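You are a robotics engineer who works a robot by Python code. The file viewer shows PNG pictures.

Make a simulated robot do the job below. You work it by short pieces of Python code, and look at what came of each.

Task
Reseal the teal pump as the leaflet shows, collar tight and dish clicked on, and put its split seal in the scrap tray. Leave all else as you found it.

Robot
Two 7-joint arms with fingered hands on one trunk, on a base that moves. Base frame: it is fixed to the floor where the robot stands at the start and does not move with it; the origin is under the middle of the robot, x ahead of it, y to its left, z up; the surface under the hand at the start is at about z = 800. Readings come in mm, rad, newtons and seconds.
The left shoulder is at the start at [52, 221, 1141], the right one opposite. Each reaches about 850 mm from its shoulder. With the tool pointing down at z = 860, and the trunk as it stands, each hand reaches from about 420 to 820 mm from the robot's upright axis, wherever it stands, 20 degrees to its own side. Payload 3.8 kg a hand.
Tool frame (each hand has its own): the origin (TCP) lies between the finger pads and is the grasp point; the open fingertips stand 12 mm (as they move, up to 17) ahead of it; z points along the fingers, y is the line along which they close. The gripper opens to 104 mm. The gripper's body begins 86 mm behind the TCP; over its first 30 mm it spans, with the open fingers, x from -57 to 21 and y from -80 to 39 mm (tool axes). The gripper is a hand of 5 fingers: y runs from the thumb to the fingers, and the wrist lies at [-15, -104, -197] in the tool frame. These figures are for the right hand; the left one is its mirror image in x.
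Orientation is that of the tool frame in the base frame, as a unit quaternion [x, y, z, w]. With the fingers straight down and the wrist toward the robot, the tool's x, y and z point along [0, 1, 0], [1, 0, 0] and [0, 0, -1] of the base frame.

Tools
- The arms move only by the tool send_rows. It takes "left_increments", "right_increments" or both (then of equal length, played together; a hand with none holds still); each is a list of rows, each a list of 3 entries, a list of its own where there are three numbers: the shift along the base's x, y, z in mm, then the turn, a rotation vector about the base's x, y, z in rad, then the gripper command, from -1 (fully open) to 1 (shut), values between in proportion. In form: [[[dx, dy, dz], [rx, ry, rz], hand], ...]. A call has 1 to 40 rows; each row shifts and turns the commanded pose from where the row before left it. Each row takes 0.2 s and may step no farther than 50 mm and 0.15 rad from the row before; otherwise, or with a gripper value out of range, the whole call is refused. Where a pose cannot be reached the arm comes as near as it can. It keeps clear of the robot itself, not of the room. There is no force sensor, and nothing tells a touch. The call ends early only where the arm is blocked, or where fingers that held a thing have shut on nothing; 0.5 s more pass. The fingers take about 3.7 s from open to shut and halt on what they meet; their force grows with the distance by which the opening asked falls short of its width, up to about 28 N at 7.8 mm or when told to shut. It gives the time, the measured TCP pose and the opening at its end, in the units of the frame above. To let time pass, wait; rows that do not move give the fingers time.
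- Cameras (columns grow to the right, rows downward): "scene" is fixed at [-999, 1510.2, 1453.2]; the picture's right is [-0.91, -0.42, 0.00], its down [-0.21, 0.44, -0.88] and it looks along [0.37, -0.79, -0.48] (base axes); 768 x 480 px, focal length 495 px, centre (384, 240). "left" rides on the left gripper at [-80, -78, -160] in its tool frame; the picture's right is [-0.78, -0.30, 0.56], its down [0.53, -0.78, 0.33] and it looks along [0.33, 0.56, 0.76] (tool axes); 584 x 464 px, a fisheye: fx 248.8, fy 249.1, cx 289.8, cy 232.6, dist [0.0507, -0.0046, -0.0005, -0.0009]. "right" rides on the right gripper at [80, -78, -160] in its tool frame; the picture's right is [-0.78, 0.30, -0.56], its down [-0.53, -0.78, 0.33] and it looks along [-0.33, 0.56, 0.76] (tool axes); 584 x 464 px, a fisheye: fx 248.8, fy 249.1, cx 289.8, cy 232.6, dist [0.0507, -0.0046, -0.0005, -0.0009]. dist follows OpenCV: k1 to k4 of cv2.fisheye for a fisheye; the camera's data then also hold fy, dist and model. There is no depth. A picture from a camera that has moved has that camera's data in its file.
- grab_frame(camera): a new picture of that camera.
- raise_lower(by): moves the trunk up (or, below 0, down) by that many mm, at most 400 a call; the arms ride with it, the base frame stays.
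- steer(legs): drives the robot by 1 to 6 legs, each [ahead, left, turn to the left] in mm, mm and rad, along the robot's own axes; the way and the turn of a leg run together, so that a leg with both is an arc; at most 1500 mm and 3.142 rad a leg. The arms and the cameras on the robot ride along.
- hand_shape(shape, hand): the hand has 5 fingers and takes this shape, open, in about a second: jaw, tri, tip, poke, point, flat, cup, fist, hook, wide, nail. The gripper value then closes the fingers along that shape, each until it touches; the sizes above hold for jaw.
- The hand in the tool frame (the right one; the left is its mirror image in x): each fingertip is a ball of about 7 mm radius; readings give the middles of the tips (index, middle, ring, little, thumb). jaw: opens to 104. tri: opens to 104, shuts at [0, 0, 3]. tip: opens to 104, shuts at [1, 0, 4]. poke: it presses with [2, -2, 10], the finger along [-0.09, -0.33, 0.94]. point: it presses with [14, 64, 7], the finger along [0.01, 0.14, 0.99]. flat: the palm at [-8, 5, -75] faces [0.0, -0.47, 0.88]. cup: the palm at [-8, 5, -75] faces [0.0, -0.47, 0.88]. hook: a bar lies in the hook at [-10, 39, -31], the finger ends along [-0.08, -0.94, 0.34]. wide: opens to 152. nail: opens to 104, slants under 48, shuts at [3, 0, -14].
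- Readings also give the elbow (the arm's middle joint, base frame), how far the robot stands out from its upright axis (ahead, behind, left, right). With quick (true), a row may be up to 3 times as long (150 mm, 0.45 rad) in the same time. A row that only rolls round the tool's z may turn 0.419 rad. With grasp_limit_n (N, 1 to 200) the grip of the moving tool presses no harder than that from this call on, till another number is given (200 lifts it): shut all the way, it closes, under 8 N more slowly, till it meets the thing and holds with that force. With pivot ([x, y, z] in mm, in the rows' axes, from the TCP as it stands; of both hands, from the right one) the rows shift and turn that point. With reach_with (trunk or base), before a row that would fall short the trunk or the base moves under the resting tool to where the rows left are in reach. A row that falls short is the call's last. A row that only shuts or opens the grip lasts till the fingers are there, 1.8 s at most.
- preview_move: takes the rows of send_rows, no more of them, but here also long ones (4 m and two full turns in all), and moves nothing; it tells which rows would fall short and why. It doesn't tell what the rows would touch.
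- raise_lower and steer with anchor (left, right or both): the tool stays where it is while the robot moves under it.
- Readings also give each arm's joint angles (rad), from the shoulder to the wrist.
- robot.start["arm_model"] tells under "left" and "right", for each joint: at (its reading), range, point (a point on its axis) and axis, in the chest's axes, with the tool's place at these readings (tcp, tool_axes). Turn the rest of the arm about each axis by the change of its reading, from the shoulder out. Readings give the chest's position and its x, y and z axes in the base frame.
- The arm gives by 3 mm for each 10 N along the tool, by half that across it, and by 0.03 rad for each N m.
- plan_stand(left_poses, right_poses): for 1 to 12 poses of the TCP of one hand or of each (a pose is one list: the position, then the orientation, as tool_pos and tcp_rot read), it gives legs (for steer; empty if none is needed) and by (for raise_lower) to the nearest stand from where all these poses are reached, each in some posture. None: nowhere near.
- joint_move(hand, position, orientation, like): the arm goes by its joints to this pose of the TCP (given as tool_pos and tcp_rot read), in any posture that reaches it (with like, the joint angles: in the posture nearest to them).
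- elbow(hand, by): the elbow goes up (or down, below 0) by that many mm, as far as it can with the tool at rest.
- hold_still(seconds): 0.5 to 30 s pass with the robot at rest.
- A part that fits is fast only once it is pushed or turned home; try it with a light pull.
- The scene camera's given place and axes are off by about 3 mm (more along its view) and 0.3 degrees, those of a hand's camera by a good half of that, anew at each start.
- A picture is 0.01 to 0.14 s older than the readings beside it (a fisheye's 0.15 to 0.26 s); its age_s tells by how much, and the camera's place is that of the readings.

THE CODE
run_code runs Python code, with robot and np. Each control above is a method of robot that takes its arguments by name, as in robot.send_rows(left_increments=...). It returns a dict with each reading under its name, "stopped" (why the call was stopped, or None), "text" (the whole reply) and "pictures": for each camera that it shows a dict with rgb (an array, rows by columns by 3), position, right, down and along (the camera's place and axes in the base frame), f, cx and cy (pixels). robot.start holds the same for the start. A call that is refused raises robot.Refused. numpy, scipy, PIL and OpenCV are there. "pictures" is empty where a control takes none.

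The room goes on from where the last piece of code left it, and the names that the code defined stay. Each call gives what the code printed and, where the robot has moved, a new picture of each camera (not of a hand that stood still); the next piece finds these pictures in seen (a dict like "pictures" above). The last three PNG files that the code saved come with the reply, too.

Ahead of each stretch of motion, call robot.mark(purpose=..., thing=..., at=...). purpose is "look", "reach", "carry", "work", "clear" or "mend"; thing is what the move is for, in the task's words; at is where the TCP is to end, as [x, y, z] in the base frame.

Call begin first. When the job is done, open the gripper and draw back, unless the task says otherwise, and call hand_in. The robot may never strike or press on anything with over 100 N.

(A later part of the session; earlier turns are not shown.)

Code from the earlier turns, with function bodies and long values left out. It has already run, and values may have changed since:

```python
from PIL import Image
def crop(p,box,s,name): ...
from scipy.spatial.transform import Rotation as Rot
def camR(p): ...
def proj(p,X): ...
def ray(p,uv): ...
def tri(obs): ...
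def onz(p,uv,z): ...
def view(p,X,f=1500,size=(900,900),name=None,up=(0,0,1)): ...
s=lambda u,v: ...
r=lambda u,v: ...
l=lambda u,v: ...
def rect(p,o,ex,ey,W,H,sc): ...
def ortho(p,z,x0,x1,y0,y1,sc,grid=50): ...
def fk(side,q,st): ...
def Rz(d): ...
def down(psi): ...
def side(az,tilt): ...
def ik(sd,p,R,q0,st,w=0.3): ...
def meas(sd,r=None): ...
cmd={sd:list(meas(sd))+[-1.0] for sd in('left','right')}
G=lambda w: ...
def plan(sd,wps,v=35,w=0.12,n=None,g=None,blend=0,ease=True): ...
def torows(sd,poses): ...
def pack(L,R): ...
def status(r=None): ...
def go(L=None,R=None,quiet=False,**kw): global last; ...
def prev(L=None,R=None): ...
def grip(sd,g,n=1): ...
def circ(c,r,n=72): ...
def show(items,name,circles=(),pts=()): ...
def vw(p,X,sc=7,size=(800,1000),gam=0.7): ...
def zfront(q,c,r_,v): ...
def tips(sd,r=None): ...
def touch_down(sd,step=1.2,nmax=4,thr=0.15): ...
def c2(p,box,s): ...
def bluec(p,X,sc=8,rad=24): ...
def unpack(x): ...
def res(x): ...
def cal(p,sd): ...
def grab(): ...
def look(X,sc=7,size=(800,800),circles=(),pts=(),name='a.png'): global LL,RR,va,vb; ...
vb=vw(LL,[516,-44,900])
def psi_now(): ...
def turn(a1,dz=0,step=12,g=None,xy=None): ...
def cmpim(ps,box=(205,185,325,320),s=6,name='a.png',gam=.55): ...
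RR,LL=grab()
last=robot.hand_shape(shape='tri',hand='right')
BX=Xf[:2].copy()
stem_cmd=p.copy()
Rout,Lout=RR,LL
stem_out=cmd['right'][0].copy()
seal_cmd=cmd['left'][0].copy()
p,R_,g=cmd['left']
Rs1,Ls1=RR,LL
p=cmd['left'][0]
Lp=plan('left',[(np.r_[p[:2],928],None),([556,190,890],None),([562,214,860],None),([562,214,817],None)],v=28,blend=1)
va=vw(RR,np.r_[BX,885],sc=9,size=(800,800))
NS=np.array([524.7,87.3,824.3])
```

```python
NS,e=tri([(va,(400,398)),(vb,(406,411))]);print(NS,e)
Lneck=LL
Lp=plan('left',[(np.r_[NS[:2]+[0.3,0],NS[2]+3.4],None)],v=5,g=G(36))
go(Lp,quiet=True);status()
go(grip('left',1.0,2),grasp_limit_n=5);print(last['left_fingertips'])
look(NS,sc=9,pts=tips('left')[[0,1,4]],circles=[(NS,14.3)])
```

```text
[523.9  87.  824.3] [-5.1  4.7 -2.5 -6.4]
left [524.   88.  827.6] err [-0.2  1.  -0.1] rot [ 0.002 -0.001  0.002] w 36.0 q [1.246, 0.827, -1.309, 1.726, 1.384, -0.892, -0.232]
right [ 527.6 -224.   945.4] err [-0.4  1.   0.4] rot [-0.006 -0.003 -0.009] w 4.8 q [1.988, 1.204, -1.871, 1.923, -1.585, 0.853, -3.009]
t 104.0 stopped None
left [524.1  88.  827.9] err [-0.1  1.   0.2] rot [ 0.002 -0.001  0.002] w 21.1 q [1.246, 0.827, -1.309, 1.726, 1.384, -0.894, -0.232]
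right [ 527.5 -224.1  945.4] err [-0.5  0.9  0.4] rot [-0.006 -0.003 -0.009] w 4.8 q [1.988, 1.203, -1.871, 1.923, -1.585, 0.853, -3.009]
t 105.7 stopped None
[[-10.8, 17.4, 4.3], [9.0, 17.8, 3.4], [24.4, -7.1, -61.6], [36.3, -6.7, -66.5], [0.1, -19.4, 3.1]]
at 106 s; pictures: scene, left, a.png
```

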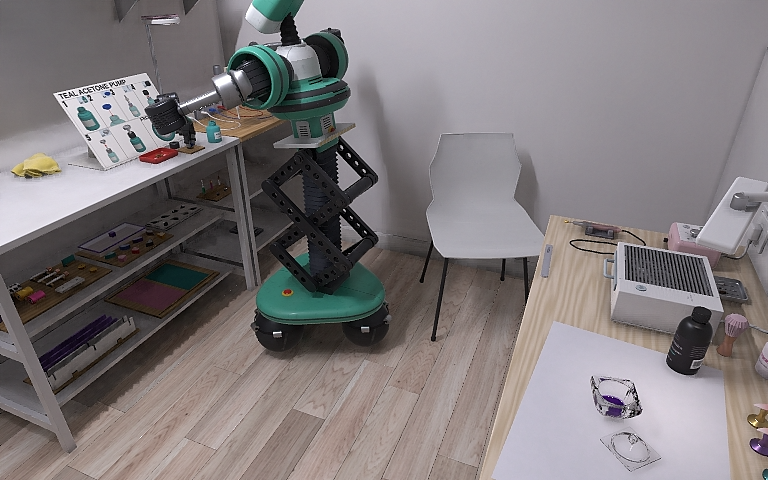

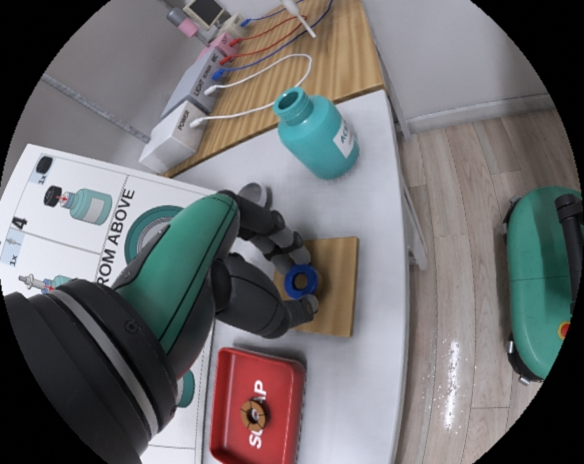

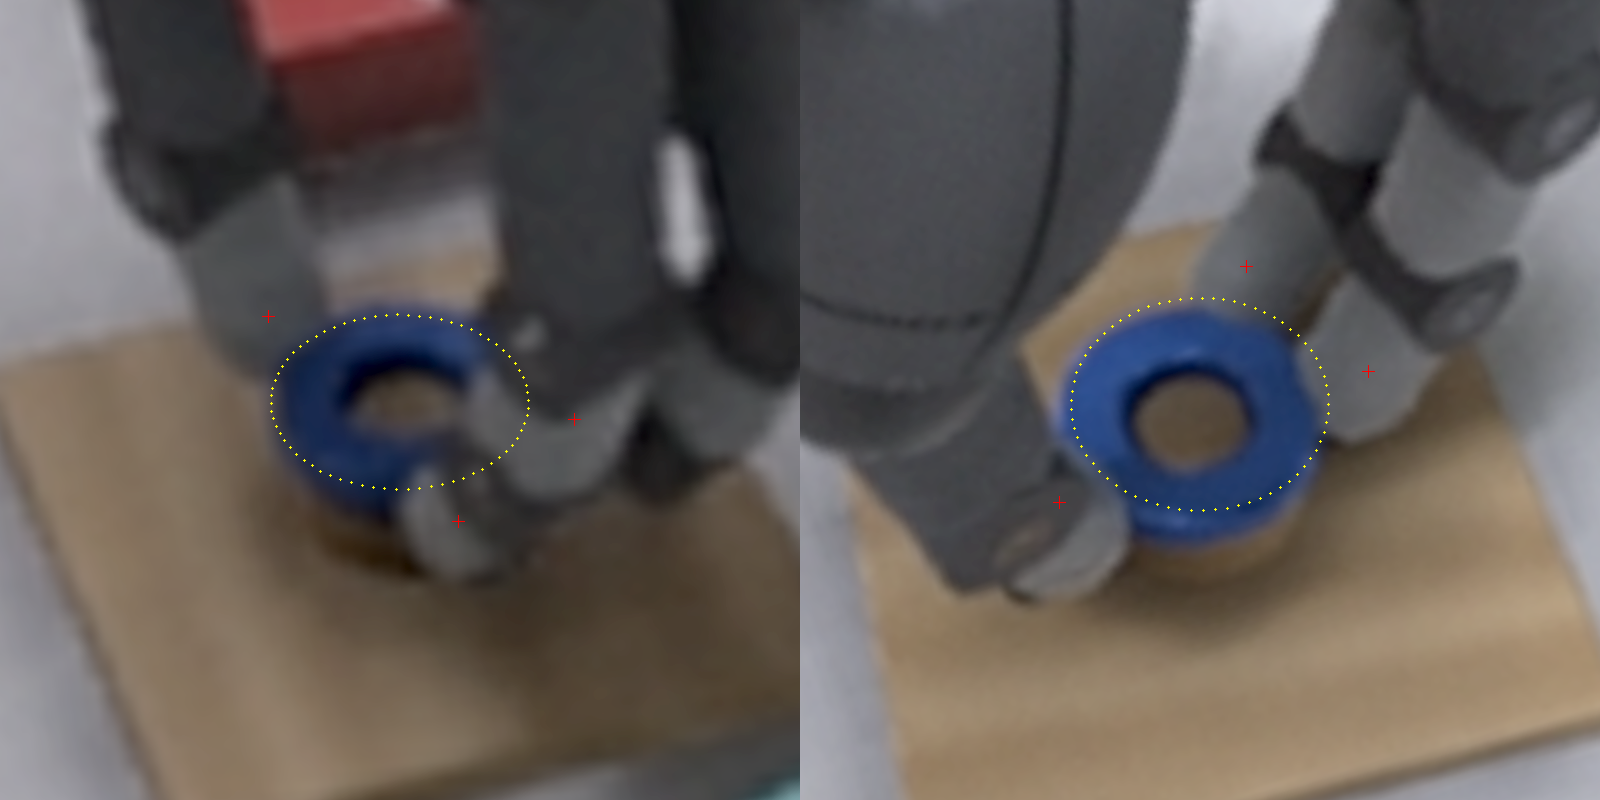

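```python
robot.mark(purpose='carry',thing='new blue seal',at=seal_cmd.tolist())
def bluecent(p,box=(275,255,330,310)):
    a=p['rgb'][box[1]:box[3],box[0]:box[2]].astype(float);m=(a[...,2]>1.6*a[...,0]+8)&(a[...,2]>1.3*a[...,1]);yy,xx=np.nonzero(m);return np.array([xx.mean()+box[0],yy.mean()+box[1]]),m.sum()
b0=bluecent(LL);p,R_,g=cmd['left']
go([(p+[0,0,dz],R_,g) for dz in(3,9,17)],quiet=True)
RR,LL=grab();b1=bluecent(LL);print(b0,b1)
if np.linalg.norm(b0[0]-b1[0])<2:
    go(plan('left',[([523,70,915],None),(np.r_[seal_cmd[:2],925],None),(np.r_[seal_cmd[:2],901.5],None)],v=22,blend=1))
    print(last['left_fingertips'])
    look(np.r_[BX,890],sc=9)
    cmpim([Ls1,LL],box=(270,245,350,325),s=10,name='b.png')
```

```text
(array([300.27475593, 280.65969317]), np.int64(717)) (array([300.62568306, 279.85382514]), np.int64(732))
left [517.2 -43.9 899.8] err [ 1.2  0.4 -1.7] rot [ 0.002 -0.001  0.002] w 21.4 q [1.428, 0.506, -1.344, 1.682, 1.264, -1.035, 0.101]
right [ 527.7 -224.4  945.5] err [-0.3  0.6  0.5] rot [-0.006 -0.003 -0.009] w 4.9 q [1.99, 1.204, -1.871, 1.923, -1.583, 0.855, -3.009]
t 109.5 stopped None
[[-9.4, 16.2, 3.0], [9.2, 18.3, 2.5], [24.6, -4.3, -64.4], [37.0, -6.0, -69.6], [0.1, -19.4, 3.1]]
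at 110 s; pictures: scene, left, a.png, b.png
```

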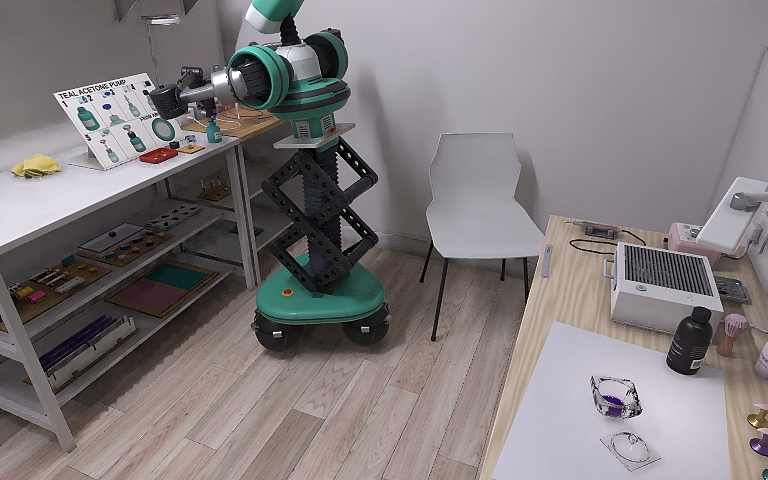

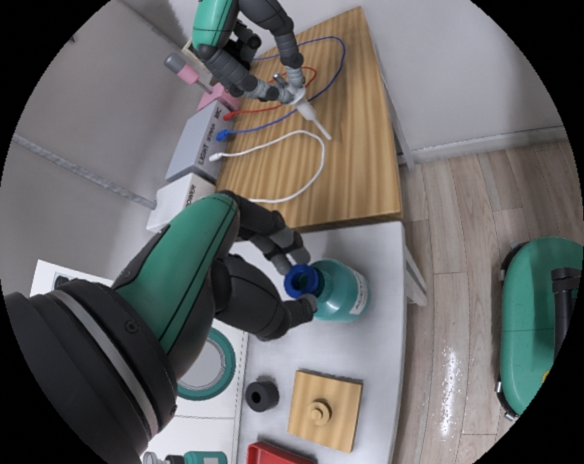

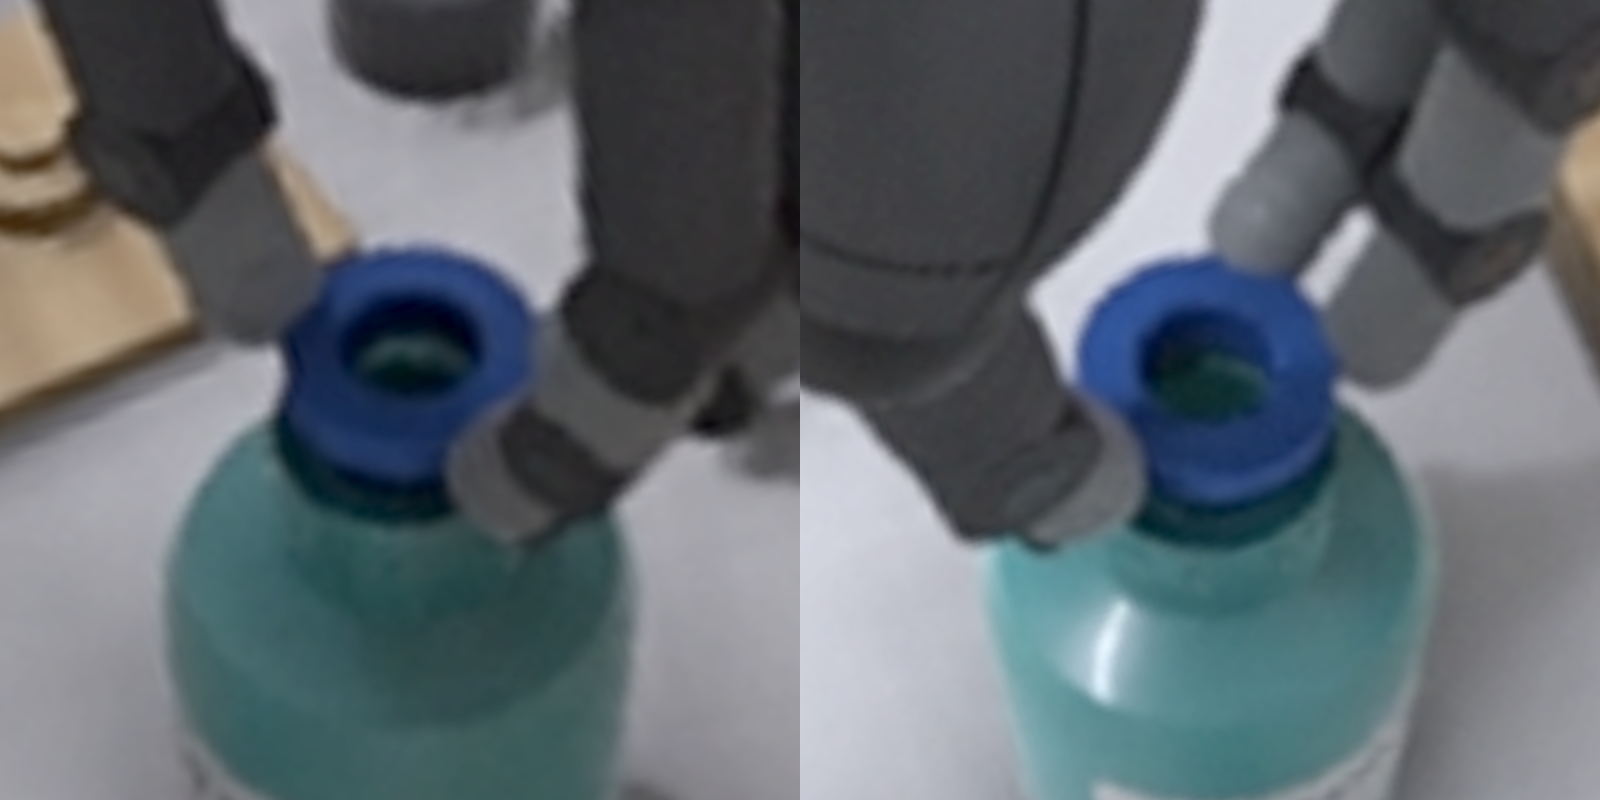

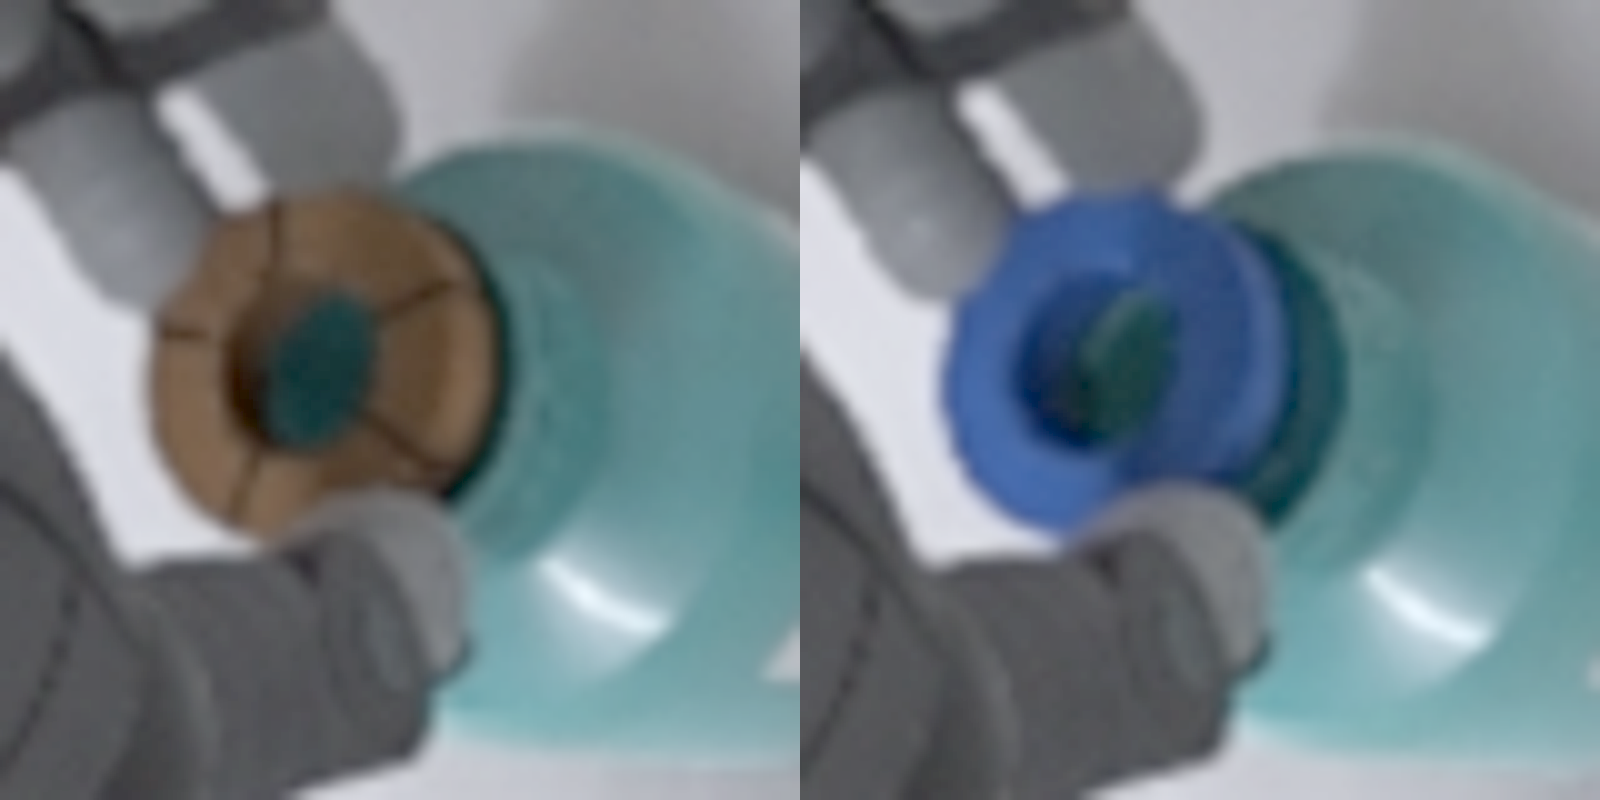

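```python
def lat(da,db,sc):
    A=np.array([va['right'][:2],vb['right'][:2]]);return np.linalg.solve(A,np.array([da,db])/sc)
p,R_,g=cmd['left']
go([(p+[-1.2,0.1,-1],R_,g),(p+[-1.2,0.1,-2.5],R_,g)])
look(np.r_[BX,890],sc=9)
```

```text
left [516.3 -43.8 897.5] err [ 1.5  0.4 -1.5] rot [ 0.001 -0.004  0.002] w 21.4 q [1.424, 0.51, -1.346, 1.686, 1.258, -1.031, 0.103]
right [ 527.7 -224.4  945.5] err [-0.3  0.6  0.5] rot [-0.006 -0.003 -0.009] w 4.5 q [1.99, 1.204, -1.871, 1.923, -1.583, 0.855, -3.009]
t 110.3 stopped None
at 110 s; pictures: scene, a.png
```

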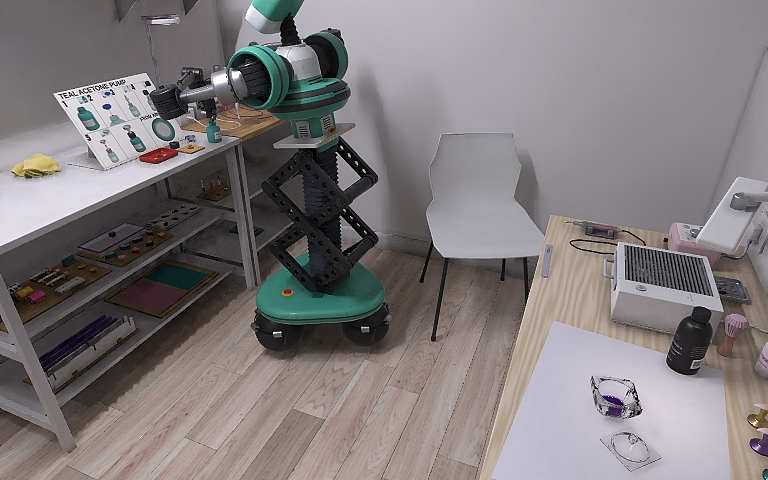

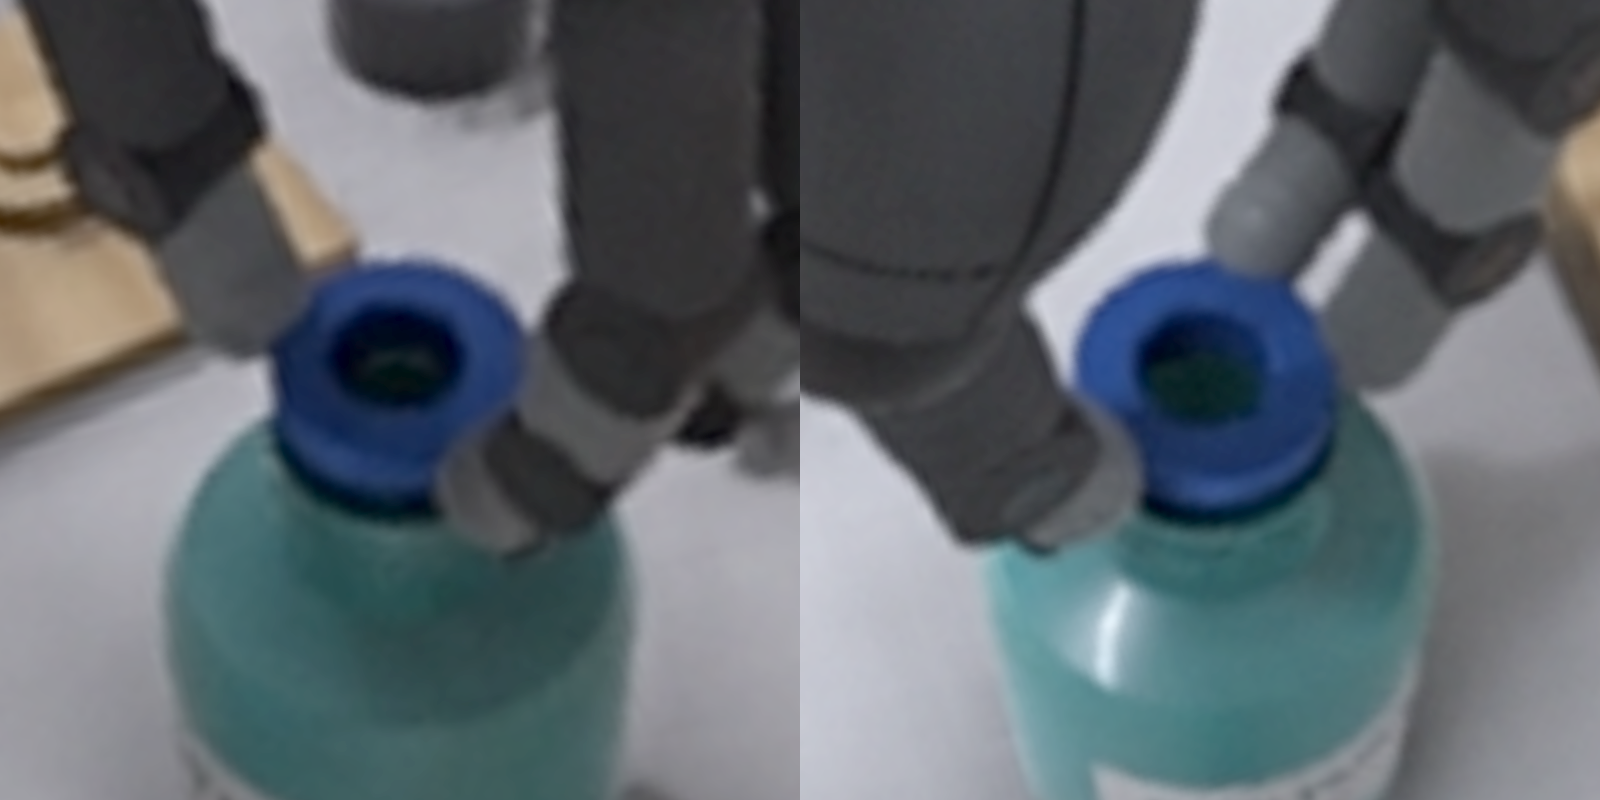

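```python
p,R_,g=cmd['left']
go([(p+[0.15,-0.35,-dz],R_,g) for dz in(1.5,3.5,5.5,7.5)]);print(last['left_fingertips'])
look(np.r_[BX,890],sc=9)
```

```text
left [515.7 -44.1 891.7] err [0.8 0.5 0.2] rot [-0.003 -0.003  0.002] w 21.7 q [1.412, 0.51, -1.349, 1.686, 1.246, -1.019, 0.105]
right [ 527.4 -224.3  945.7] err [-0.6  0.7  0.7] rot [-0.006 -0.003 -0.009] w 4.5 q [1.99, 1.204, -1.871, 1.923, -1.583, 0.855, -3.009]
t 111.5 stopped None
[[-9.4, 16.2, 3.0], [9.2, 18.3, 2.5], [24.6, -4.3, -64.4], [37.0, -6.0, -69.6], [0.1, -19.4, 3.1]]
at 111 s; pictures: scene, left, a.png
```

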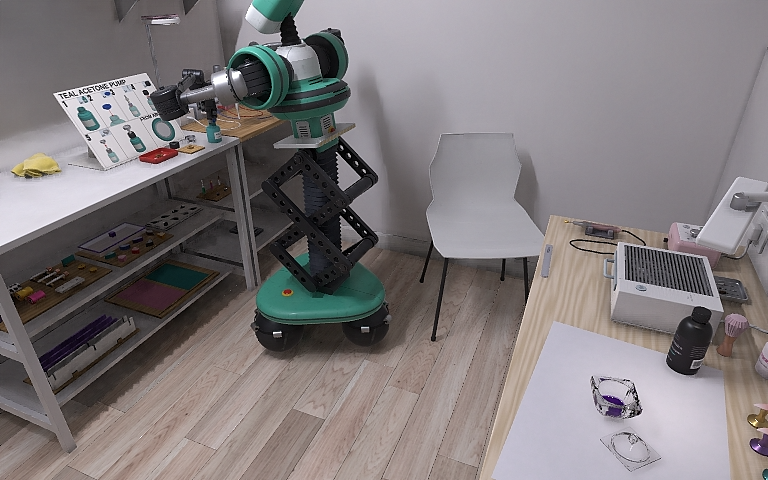

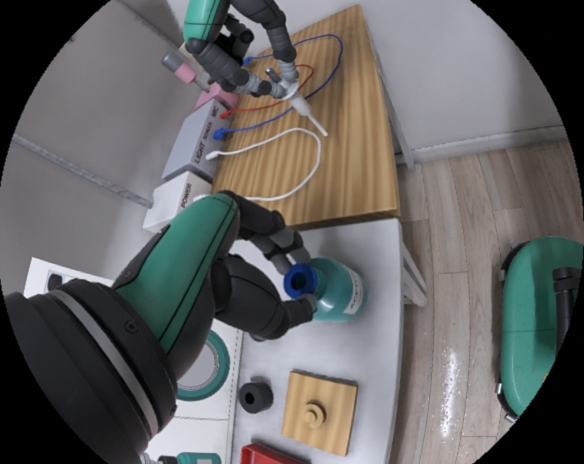

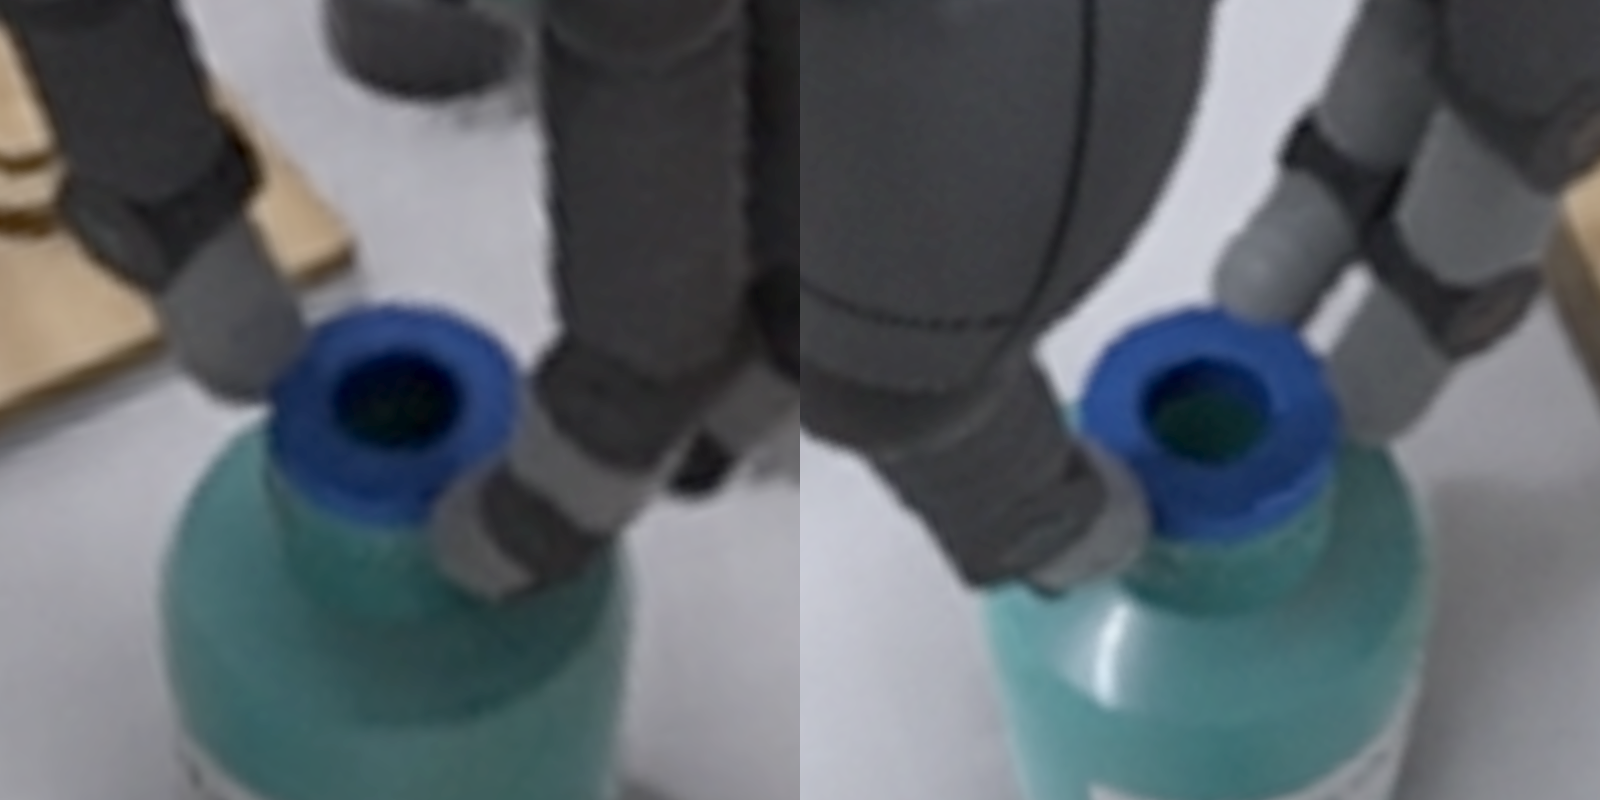

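```python
robot.mark(purpose='clear',thing='new blue seal',at=[595,98,868])
go(grip('left',G(46)),quiet=True)
Lp=plan('left',[(np.r_[cmd['left'][0][:2],925],None),([575,65,918],None),([595,98,868],None)],v=26,blend=1,g=G(52))
Rp=plan('right',[([520,-110,1012],None),(stem_out+[0,0,8],None),(stem_out,None)],v=30,blend=1)
robot.mark(purpose='carry',thing='pump stem',at=stem_cmd.tolist())
go(Lp,grip('right',1.0,4)+Rp);print(last['right_fingertips'])
look(np.r_[BX,915],sc=7,size=(800,1000))
```

```text
left [596.1  98.7 865.3] err [ 1.1  0.7 -2.7] rot [ 0.001 -0.002  0.002] w 51.3 q [1.339, 0.675, -1.241, 1.415, 1.52, -1.007, -0.429]
right [ 514.2  -45.1 1001.3] err [-0.7 -1.5 -1.2] rot [0.001 0.002 0.001] w 5.1 q [2.061, 0.761, -1.791, 1.925, -1.702, 0.96, -2.494]
t 117.0 stopped None
[[8.5, 9.1, 4.1], [-9.5, 8.4, 3.7], [-24.7, -4.7, -64.5], [-37.0, -5.7, -69.8], [0.0, -12.2, 2.9]]
at 117 s; pictures: scene, right, left, a.png
```

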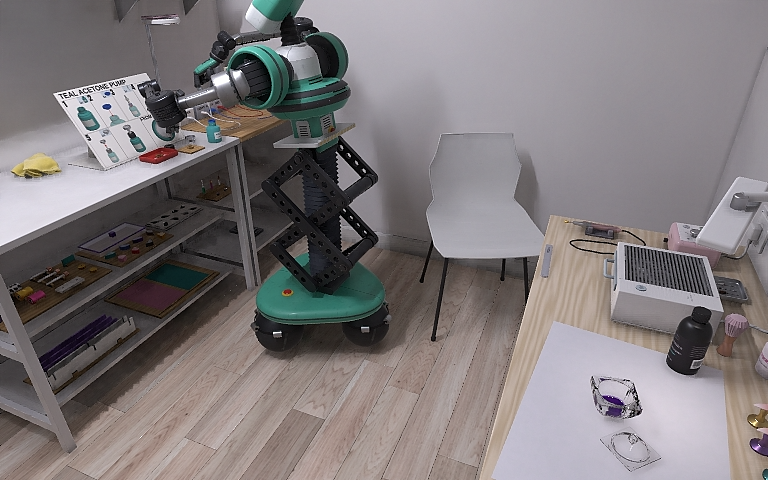

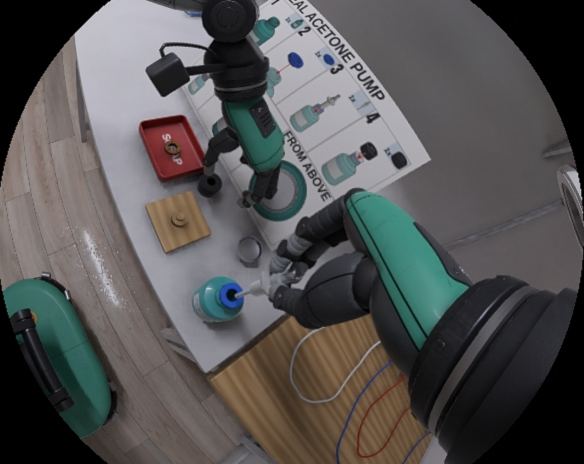

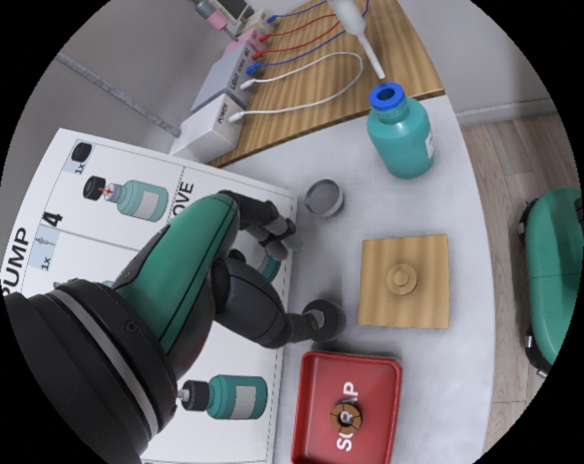

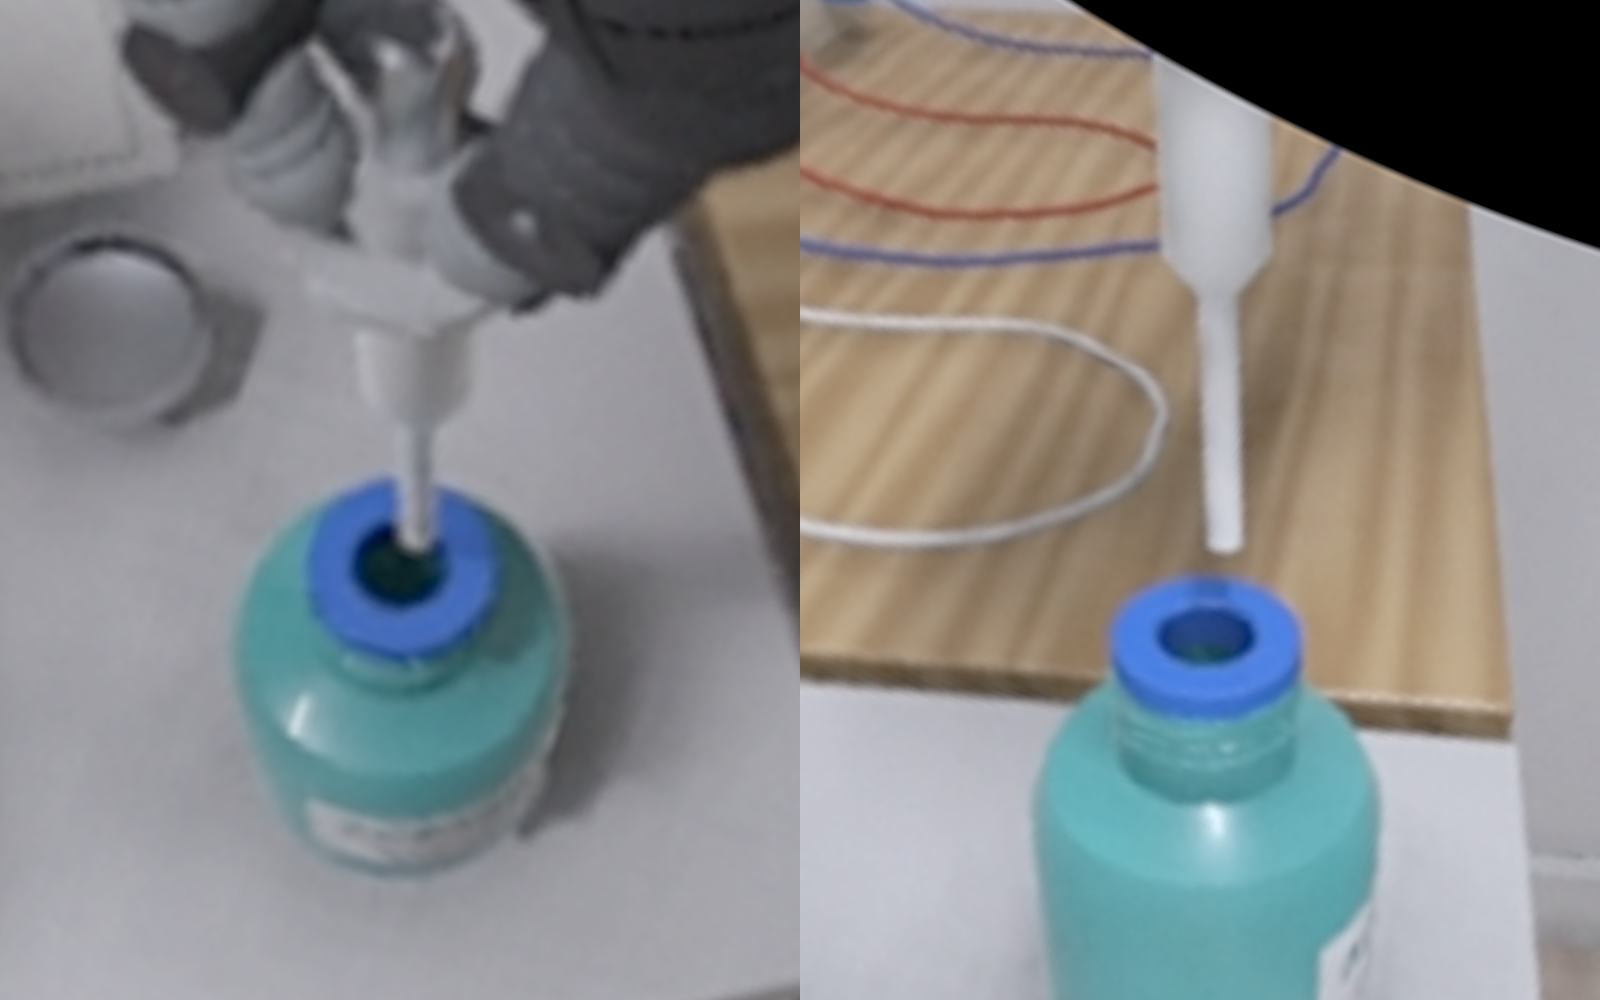

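```python
print(last['text'])
qa=[vw(p,[595,100,810],sc=4,size=(800,600)) for p in(Rout,RR,Lout,LL)]
Image.fromarray(np.vstack([np.hstack([q['rgb'] for q in qa[:2]]),np.hstack([q['rgb'] for q in qa[2:]])])).save('a.png')
print(np.array([p for p,_,_ in Lp]).round())
```

```text
time: 117.0
left_tool_pos: [596.1, 98.7, 865.3]
left_tcp_rot: [0.966, 0.26, 0.001, 0.0]
left_gripper_width: 51.3
left_shape: tri
left_fingertips: [[-8.5, 33.4, 4.9], [7.9, 33.8, 4.0], [24.5, -7.0, -56.1], [36.8, -8.1, -62.0], [1.2, -34.0, 3.1]]
left_joint angles: [1.339, 0.675, -1.241, 1.415, 1.52, -1.007, -0.429]
left_elbow: [286.3, 382.5, 1060.1]
right_tool_pos: [514.2, -45.1, 1001.3]
right_tcp_rot: [0.461, 0.887, 0.0, -0.001]
right_gripper_width: 5.1
right_shape: tri
right_fingertips: [[8.5, 9.1, 4.1], [-9.5, 8.4, 3.7], [-24.7, -4.7, -64.5], [-37.0, -5.7, -69.8], [0.0, -12.2, 2.9]]
right_joint angles: [2.061, 0.761, -1.791, 1.925, -1.702, 0.96, -2.494]
right_elbow: [271.7, -402.5, 1213.2]
left joints allow a turn about the tool's z of: [1.047, -1.92]
right joints allow a turn about the tool's z of: [5.934, -0.175]
trunk travel left (down, up): [-220.0, 237.0]
robot x, y, heading: [-1.8, -5.2, 0.002]
stands out: [661.0, 316.0, 458.0, 470.0]
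chest position: [13.8, -0.3, 1147.9]
chest axes: [[0.9892, 0.0, -0.1467], [0.0, 1.0, 0.0], [0.1467, 0.0, 0.9892]]
[[515. -45. 900.]
 [516. -42. 914.]
 [523. -30. 923.]
 [534.  -9. 923.]
 [546.  12. 921.]
 [558.  34. 920.]
 [569.  55. 917.]
 [579.  71. 906.]
 [587.  85. 888.]
 [592.  94. 874.]
 [595.  98. 868.]]
at 117 s; pictures: a.png
```

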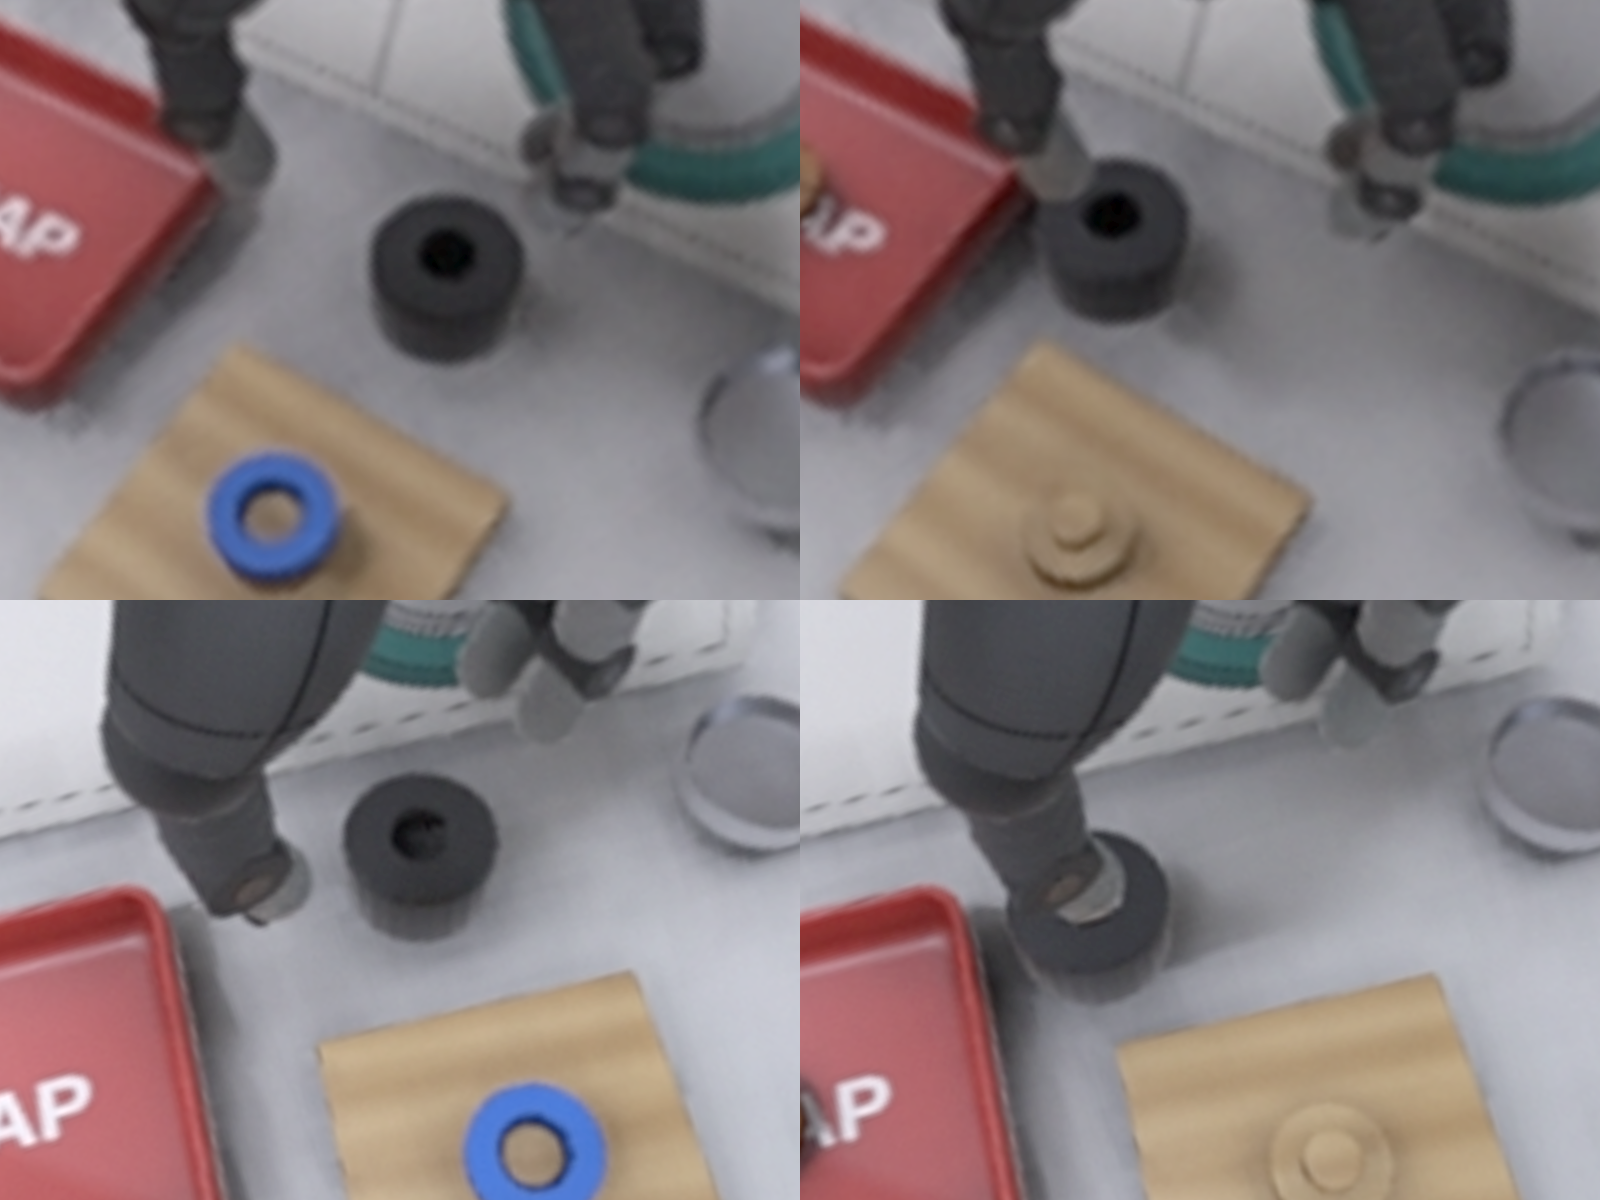

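```python
T,e1=tri([(va,(417,538)),(vb,(425,544))]);H,e2=tri([(va,(402,563)),(vb,(407,635))]);Cn,e3=tri([(va,(414,378)),(vb,(417,248))])
print(T,e1,H,e2,Cn,e3)
print('tip',lat(417-402,425-407,7),'body',lat(414-402.5,417-407.5,7.8))
print(meas('right')[0]+meas('right')[1]@[-0.3,0,0])
```

```text
[512.7 -45.8 906.5] [ 0.1  2.4 -2.1 -1.2] [515.3 -44.  890.7] [ 0.   4.1 -3.5 -1.9] [514.4 -45.4 953.3] [ 0.4  4.3 -3.9 -2.3]
tip [-2.30787899 -1.76587179] body [-1.01122946 -1.31758726]
[ 514.37239633  -45.34551827 1001.29946742]
at 117 s; pictures: none, as the robot has not moved
```

```python
p,R_,g=cmd['right'];Rn=Rot.from_rotvec([0.007,-0.022,0]).as_matrix()@R_
go(R=plan('right',[(p+[0.3,1.2,-8],Rn),(p+[0.3,1.2,-54],Rn)],v=9));print(last['right_fingertips'])
look(np.r_[BX,905],sc=8,size=(800,900))
```

```text
left [596.2  98.7 865.3] err [ 1.2  0.7 -2.7] rot [ 0.001 -0.002  0.002] w 51.3 q [1.339, 0.675, -1.241, 1.417, 1.52, -1.007, -0.429]
right [516.1 -44.3 949. ] err [ 0.9 -1.9  0.5] rot [-0.004 -0.002 -0.001] w 4.7 q [1.993, 0.757, -1.868, 1.957, -1.868, 0.866, -2.402]
t 119.2 stopped None
[[8.8, 8.8, 4.8], [-8.0, 8.8, 3.9], [-24.7, -4.7, -64.5], [-37.0, -5.7, -69.8], [0.0, -12.2, 2.9]]
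at 119 s; pictures: scene, right, a.png
```

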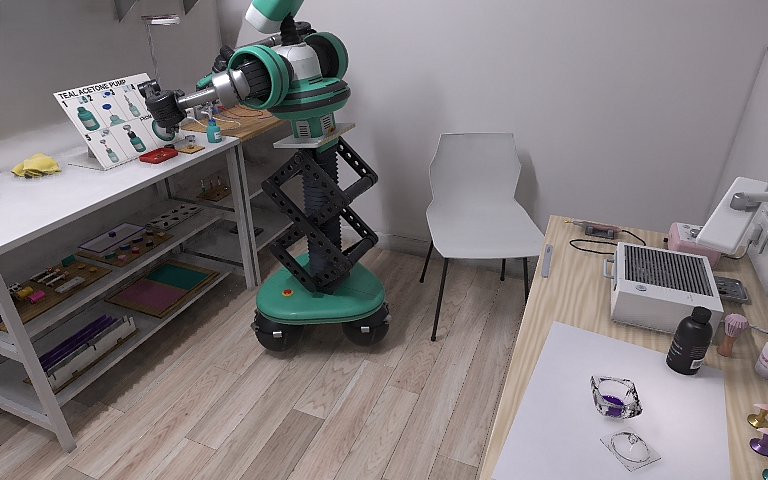

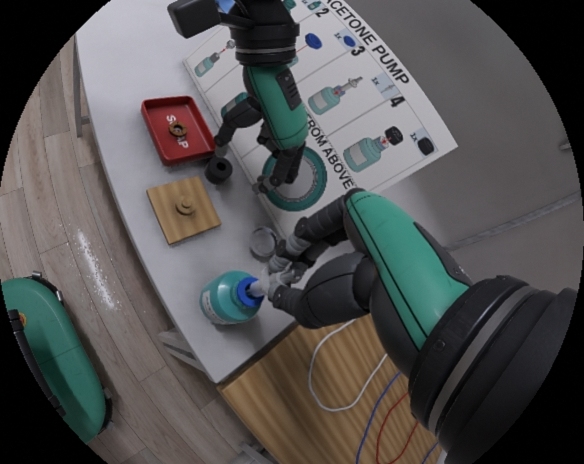

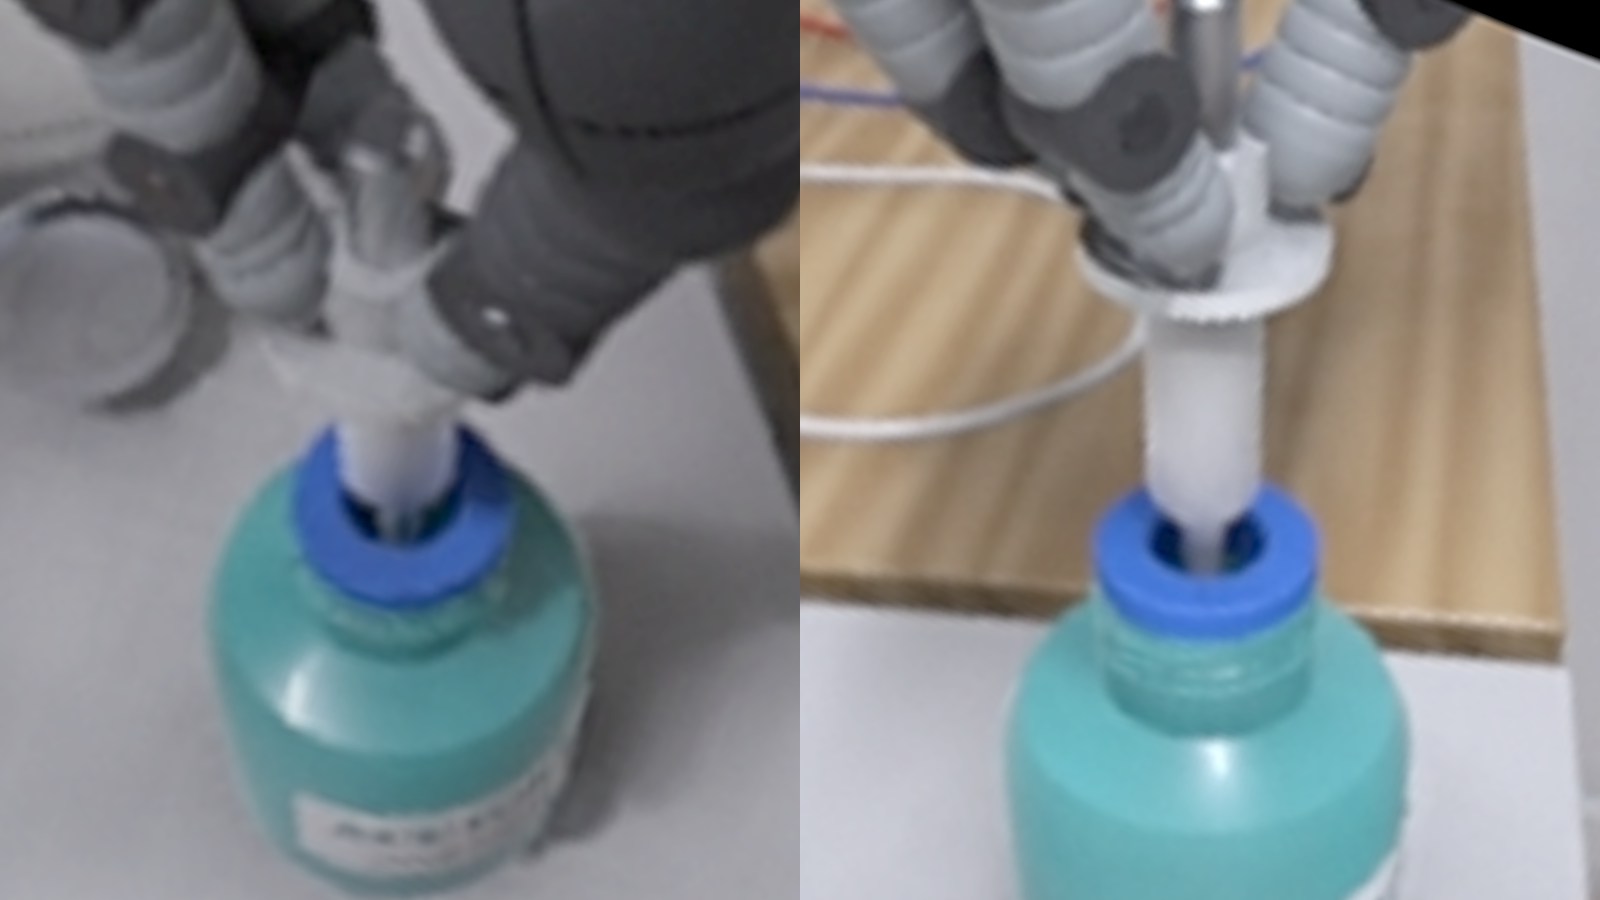

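```python
p,R_,g=cmd['right'];xy=p[:2]+[-0.4,-0.5]
go(R=[(np.r_[xy,z],R_,g) for z in(946,942,938,934,929)])
if abs(meas('right')[0][2]-929)<1.8:
    go(R=[(np.r_[xy,z],R_,g) for z in(923,917,912,908,906)])
print(last['right_fingertips'])
look(np.r_[BX,895],sc=8)
```

```text
left [596.2  98.7 865.3] err [ 1.2  0.7 -2.7] rot [ 0.001 -0.002  0.002] w 51.3 q [1.339, 0.675, -1.241, 1.417, 1.52, -1.007, -0.429]
right [514.7 -44.3 930.8] err [-0.1 -1.4  1.8] rot [-0.004 -0.002 -0.001] w 4.7 q [1.96, 0.757, -1.885, 1.963, -1.925, 0.841, -2.372]
t 120.6 stopped None
left [596.1  98.7 865.4] err [ 1.1  0.7 -2.6] rot [-0.001 -0.002  0.002] w 51.3 q [1.339, 0.675, -1.241, 1.417, 1.52, -1.007, -0.429]
right [516.4 -44.2 906.2] err [ 1.6 -1.3  0.2] rot [-0.004 -0.002 -0.001] w 5.3 q [1.913, 0.749, -1.904, 1.95, -1.988, 0.81, -2.346]
t 122.1 stopped None
[[9.0, 8.2, 3.8], [-7.9, 8.1, 4.0], [-24.7, -4.7, -64.5], [-37.0, -5.7, -69.8], [1.4, -12.8, 2.9]]
at 122 s; pictures: scene, right, a.png
```

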